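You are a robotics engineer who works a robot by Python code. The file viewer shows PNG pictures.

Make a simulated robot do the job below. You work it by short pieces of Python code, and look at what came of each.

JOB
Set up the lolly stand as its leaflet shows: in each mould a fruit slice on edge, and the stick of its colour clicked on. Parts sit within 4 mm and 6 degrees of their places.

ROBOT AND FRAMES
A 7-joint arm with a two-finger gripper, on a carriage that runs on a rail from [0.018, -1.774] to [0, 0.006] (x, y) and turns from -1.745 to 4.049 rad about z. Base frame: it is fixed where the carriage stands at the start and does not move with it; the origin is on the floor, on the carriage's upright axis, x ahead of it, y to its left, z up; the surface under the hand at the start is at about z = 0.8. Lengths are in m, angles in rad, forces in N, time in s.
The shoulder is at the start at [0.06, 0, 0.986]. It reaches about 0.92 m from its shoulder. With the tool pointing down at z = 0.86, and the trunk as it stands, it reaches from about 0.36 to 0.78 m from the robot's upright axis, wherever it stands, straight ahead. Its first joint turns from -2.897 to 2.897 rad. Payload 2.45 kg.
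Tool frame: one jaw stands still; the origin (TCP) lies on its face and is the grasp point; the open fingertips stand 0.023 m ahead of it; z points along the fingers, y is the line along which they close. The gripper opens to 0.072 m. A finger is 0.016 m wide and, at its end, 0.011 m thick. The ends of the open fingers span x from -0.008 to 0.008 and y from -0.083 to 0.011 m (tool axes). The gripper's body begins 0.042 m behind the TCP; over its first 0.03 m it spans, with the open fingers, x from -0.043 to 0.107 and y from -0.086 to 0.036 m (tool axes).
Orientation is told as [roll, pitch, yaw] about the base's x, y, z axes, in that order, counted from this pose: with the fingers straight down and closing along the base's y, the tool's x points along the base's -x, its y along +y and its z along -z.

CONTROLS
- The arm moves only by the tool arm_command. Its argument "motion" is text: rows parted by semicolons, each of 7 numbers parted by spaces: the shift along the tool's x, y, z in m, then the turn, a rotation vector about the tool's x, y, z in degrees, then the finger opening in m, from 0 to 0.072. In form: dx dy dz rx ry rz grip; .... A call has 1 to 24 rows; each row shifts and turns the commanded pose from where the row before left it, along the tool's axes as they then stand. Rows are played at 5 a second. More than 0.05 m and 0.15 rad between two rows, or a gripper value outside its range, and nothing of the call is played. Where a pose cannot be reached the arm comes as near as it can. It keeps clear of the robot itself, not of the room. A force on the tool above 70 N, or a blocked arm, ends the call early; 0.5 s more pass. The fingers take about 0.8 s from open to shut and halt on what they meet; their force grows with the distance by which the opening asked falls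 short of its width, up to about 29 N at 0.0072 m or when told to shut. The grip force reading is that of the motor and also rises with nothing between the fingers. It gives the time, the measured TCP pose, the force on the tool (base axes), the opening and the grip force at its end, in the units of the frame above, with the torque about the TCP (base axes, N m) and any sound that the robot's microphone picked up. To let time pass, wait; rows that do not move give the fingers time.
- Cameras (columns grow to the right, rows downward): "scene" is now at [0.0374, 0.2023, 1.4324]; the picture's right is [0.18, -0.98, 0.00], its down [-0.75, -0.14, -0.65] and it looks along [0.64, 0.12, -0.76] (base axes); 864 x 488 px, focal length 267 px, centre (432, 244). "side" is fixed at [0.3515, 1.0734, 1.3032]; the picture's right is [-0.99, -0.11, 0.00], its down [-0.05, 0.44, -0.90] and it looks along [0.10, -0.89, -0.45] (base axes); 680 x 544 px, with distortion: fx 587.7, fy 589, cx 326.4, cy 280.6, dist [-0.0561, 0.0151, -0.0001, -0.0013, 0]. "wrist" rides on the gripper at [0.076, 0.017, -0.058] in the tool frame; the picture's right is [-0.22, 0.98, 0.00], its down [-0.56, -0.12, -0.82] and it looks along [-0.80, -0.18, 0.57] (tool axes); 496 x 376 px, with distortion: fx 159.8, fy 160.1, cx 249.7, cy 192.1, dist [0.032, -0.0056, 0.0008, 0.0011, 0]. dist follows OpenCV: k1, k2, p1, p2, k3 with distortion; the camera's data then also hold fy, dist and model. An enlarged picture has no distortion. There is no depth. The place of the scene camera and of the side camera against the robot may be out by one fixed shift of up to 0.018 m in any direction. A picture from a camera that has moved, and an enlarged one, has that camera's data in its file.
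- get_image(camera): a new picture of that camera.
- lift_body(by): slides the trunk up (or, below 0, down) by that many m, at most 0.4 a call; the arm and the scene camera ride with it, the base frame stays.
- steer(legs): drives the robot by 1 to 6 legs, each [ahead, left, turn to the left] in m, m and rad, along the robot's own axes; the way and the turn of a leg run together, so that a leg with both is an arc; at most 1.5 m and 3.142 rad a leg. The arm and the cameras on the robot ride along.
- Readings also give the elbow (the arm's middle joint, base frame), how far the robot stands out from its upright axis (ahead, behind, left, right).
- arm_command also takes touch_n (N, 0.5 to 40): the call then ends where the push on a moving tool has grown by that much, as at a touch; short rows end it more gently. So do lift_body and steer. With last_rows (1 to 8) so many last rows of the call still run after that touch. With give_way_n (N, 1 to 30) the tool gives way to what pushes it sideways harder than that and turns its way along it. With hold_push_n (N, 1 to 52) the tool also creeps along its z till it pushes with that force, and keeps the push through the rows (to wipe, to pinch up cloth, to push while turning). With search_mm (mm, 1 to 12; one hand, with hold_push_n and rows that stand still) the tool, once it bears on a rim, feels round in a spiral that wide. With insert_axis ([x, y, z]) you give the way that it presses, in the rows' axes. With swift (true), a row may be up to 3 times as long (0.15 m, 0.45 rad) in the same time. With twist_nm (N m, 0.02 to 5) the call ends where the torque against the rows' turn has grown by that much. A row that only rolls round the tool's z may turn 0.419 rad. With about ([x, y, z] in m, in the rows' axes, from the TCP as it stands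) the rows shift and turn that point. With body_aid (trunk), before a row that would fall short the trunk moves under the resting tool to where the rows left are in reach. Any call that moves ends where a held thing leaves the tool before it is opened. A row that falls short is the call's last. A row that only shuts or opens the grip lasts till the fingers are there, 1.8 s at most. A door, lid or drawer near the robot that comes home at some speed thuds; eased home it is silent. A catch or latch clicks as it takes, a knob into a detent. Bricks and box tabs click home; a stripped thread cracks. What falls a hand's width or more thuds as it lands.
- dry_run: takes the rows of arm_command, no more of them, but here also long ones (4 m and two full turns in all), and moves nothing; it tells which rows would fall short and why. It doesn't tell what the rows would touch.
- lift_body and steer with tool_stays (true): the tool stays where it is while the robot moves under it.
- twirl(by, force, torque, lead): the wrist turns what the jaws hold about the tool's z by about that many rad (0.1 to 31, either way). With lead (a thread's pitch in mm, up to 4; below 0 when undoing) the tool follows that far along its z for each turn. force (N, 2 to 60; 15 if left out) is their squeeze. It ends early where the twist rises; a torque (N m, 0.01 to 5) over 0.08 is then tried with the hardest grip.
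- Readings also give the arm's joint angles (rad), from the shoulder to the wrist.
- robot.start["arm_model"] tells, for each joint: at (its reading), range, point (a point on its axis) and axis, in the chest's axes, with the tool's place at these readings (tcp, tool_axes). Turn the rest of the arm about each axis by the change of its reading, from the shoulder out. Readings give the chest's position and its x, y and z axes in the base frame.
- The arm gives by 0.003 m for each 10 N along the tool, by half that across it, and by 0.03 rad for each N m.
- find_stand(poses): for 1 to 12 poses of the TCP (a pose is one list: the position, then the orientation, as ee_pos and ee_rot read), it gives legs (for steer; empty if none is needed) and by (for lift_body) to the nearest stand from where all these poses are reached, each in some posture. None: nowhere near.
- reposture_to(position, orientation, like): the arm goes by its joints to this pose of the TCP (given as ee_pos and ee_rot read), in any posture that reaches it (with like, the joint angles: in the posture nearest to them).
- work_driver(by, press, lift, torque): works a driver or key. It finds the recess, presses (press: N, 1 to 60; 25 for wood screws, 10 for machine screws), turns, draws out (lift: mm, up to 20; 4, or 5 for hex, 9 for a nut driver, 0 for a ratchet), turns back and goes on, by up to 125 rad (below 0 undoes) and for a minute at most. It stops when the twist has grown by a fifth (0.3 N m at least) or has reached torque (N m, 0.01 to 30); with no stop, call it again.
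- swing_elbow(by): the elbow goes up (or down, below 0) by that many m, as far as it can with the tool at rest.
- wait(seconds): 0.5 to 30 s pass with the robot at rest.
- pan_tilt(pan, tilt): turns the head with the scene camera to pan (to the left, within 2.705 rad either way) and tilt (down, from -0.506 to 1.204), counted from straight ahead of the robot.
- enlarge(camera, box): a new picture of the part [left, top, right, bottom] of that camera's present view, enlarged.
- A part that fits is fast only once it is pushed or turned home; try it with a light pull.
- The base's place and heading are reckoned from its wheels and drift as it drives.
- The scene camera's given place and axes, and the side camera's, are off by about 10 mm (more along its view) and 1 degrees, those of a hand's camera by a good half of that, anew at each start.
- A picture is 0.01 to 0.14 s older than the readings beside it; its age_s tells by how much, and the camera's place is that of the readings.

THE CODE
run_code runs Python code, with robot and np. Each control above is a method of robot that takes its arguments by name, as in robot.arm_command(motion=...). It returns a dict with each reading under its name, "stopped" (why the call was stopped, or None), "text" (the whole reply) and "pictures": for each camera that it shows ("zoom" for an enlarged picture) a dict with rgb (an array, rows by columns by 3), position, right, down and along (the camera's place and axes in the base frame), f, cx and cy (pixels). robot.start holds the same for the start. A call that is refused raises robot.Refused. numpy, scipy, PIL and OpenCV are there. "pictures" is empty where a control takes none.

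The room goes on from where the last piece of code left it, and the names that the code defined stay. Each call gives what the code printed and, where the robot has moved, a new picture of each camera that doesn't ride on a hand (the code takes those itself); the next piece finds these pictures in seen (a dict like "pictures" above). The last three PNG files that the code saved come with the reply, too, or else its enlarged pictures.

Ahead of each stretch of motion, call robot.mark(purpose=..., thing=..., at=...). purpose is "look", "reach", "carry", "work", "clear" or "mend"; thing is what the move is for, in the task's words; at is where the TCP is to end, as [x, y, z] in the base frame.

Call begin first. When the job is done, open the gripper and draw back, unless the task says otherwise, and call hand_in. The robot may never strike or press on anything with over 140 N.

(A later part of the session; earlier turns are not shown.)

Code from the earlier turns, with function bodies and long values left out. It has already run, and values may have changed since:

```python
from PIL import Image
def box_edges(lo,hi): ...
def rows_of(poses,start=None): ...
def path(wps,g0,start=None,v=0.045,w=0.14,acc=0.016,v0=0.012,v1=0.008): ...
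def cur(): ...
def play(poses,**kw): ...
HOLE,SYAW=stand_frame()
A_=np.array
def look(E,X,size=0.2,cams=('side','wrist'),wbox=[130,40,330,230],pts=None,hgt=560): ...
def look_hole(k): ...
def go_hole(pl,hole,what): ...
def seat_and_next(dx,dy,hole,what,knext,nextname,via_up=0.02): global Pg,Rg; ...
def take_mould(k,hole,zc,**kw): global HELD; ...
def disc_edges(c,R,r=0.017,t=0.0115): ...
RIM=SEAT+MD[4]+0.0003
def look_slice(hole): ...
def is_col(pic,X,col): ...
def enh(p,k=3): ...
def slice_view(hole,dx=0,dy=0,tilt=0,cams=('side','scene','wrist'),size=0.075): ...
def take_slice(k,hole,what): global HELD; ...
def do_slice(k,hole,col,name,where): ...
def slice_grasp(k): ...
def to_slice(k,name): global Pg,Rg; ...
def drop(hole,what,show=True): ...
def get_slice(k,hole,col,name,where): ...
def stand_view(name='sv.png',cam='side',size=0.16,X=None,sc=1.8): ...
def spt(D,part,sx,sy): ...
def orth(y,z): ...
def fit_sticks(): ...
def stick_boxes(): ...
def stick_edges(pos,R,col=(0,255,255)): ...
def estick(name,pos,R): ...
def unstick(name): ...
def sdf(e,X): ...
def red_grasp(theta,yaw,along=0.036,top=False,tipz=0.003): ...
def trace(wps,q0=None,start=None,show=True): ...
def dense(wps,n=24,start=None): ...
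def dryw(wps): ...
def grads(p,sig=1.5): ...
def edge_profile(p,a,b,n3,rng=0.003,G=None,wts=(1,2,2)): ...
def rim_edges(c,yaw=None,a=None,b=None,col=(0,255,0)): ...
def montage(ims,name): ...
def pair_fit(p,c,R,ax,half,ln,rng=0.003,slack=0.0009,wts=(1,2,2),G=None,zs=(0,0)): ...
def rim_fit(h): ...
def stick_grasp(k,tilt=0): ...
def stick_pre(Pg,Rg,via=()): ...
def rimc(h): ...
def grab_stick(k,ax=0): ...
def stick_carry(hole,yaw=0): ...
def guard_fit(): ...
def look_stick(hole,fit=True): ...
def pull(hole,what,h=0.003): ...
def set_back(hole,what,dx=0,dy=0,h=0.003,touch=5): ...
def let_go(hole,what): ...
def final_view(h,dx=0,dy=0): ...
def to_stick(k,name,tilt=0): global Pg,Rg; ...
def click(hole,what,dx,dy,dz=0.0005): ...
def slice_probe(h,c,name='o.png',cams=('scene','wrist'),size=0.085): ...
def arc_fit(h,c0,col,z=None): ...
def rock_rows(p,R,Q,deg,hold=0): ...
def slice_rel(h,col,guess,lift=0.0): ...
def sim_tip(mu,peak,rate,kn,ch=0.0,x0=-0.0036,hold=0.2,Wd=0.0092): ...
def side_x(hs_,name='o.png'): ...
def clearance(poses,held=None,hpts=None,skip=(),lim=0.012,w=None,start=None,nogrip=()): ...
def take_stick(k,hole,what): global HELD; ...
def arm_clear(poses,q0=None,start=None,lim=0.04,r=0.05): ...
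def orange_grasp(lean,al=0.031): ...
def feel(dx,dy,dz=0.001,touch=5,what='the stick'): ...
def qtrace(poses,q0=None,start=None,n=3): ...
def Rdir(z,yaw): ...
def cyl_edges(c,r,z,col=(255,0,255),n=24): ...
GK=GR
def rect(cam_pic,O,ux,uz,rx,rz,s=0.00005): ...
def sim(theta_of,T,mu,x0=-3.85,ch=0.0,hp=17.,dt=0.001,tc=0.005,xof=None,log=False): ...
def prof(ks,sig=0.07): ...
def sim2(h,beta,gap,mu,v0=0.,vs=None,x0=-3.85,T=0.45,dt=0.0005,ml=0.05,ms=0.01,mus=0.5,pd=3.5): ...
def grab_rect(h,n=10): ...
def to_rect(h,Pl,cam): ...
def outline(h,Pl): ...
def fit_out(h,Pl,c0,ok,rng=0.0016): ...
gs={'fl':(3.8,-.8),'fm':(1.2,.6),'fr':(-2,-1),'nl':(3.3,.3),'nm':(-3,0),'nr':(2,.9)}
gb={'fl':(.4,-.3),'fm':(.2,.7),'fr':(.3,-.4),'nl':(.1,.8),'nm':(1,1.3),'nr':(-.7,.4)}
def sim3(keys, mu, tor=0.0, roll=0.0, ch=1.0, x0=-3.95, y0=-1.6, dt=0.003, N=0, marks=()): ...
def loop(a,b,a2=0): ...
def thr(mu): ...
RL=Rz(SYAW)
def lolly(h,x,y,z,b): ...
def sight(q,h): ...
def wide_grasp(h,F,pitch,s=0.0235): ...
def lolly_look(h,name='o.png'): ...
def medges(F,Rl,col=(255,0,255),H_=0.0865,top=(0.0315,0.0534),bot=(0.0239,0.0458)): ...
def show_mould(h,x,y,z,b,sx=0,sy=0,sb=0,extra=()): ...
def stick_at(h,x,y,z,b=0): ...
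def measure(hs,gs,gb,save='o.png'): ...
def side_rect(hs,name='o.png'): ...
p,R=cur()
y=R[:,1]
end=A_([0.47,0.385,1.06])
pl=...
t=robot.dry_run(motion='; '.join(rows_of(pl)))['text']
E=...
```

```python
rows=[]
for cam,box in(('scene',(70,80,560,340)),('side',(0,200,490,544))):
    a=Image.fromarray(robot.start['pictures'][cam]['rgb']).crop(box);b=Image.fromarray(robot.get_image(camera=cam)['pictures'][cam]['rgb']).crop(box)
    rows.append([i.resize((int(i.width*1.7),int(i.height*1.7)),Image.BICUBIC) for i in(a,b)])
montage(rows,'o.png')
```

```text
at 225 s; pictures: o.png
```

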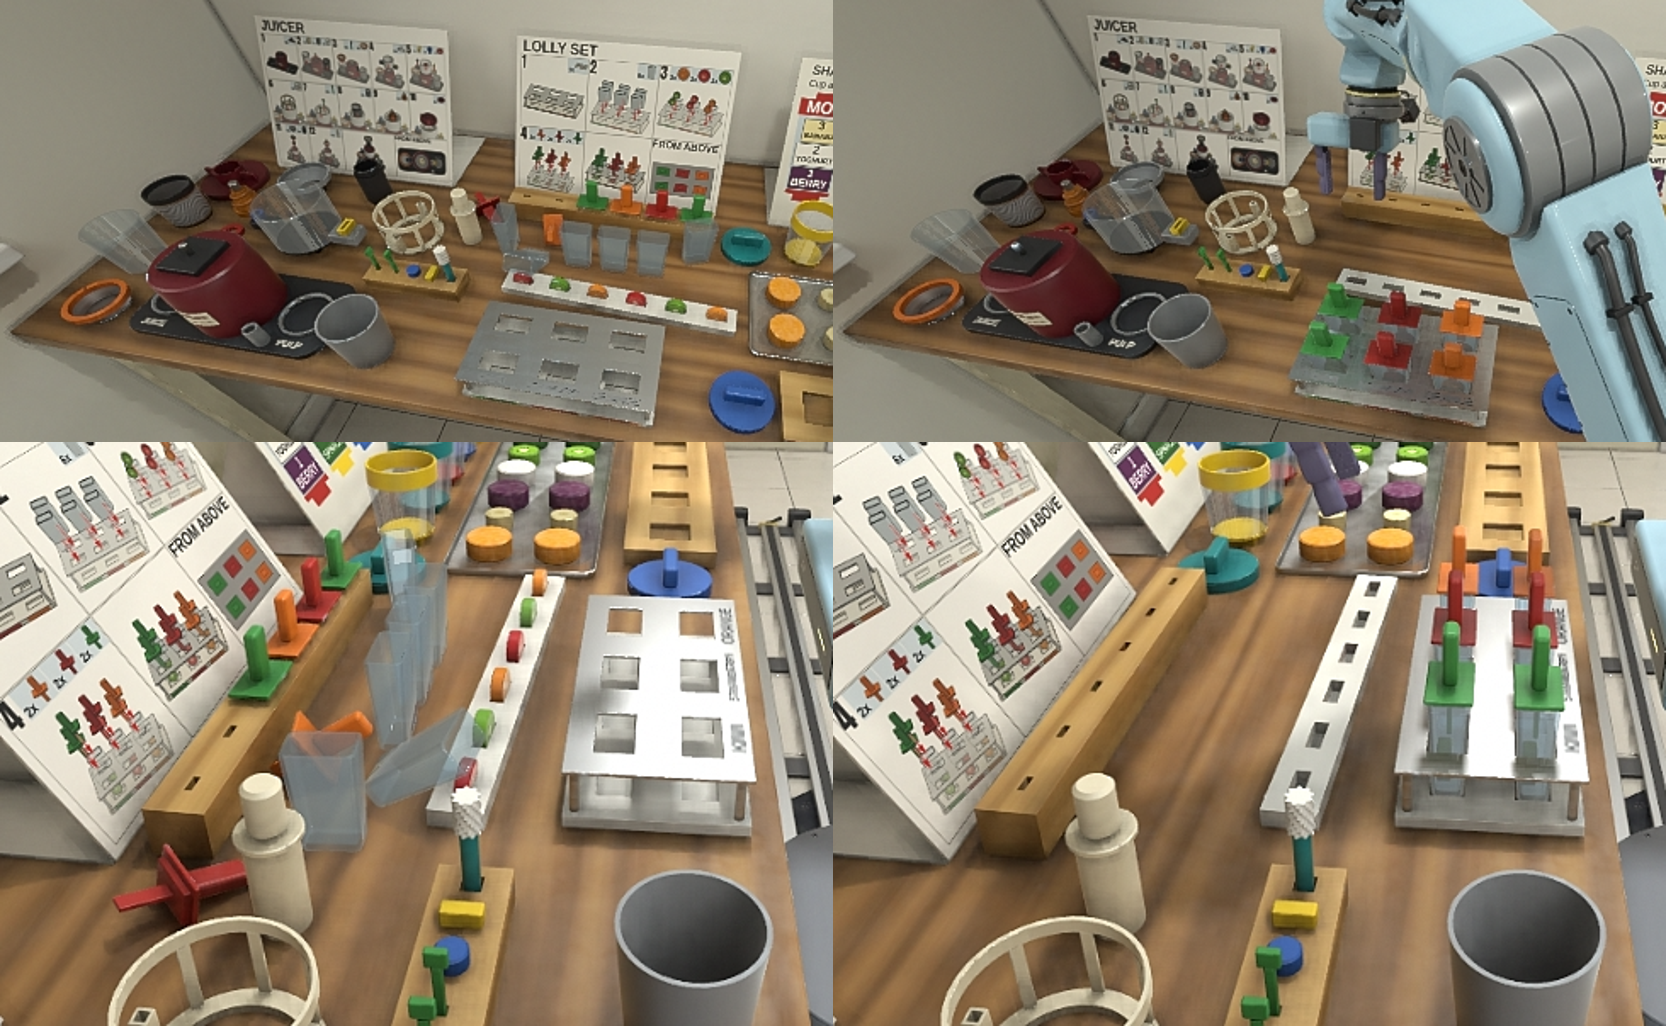

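Request:
hand_in()

```text
Handed in.
```

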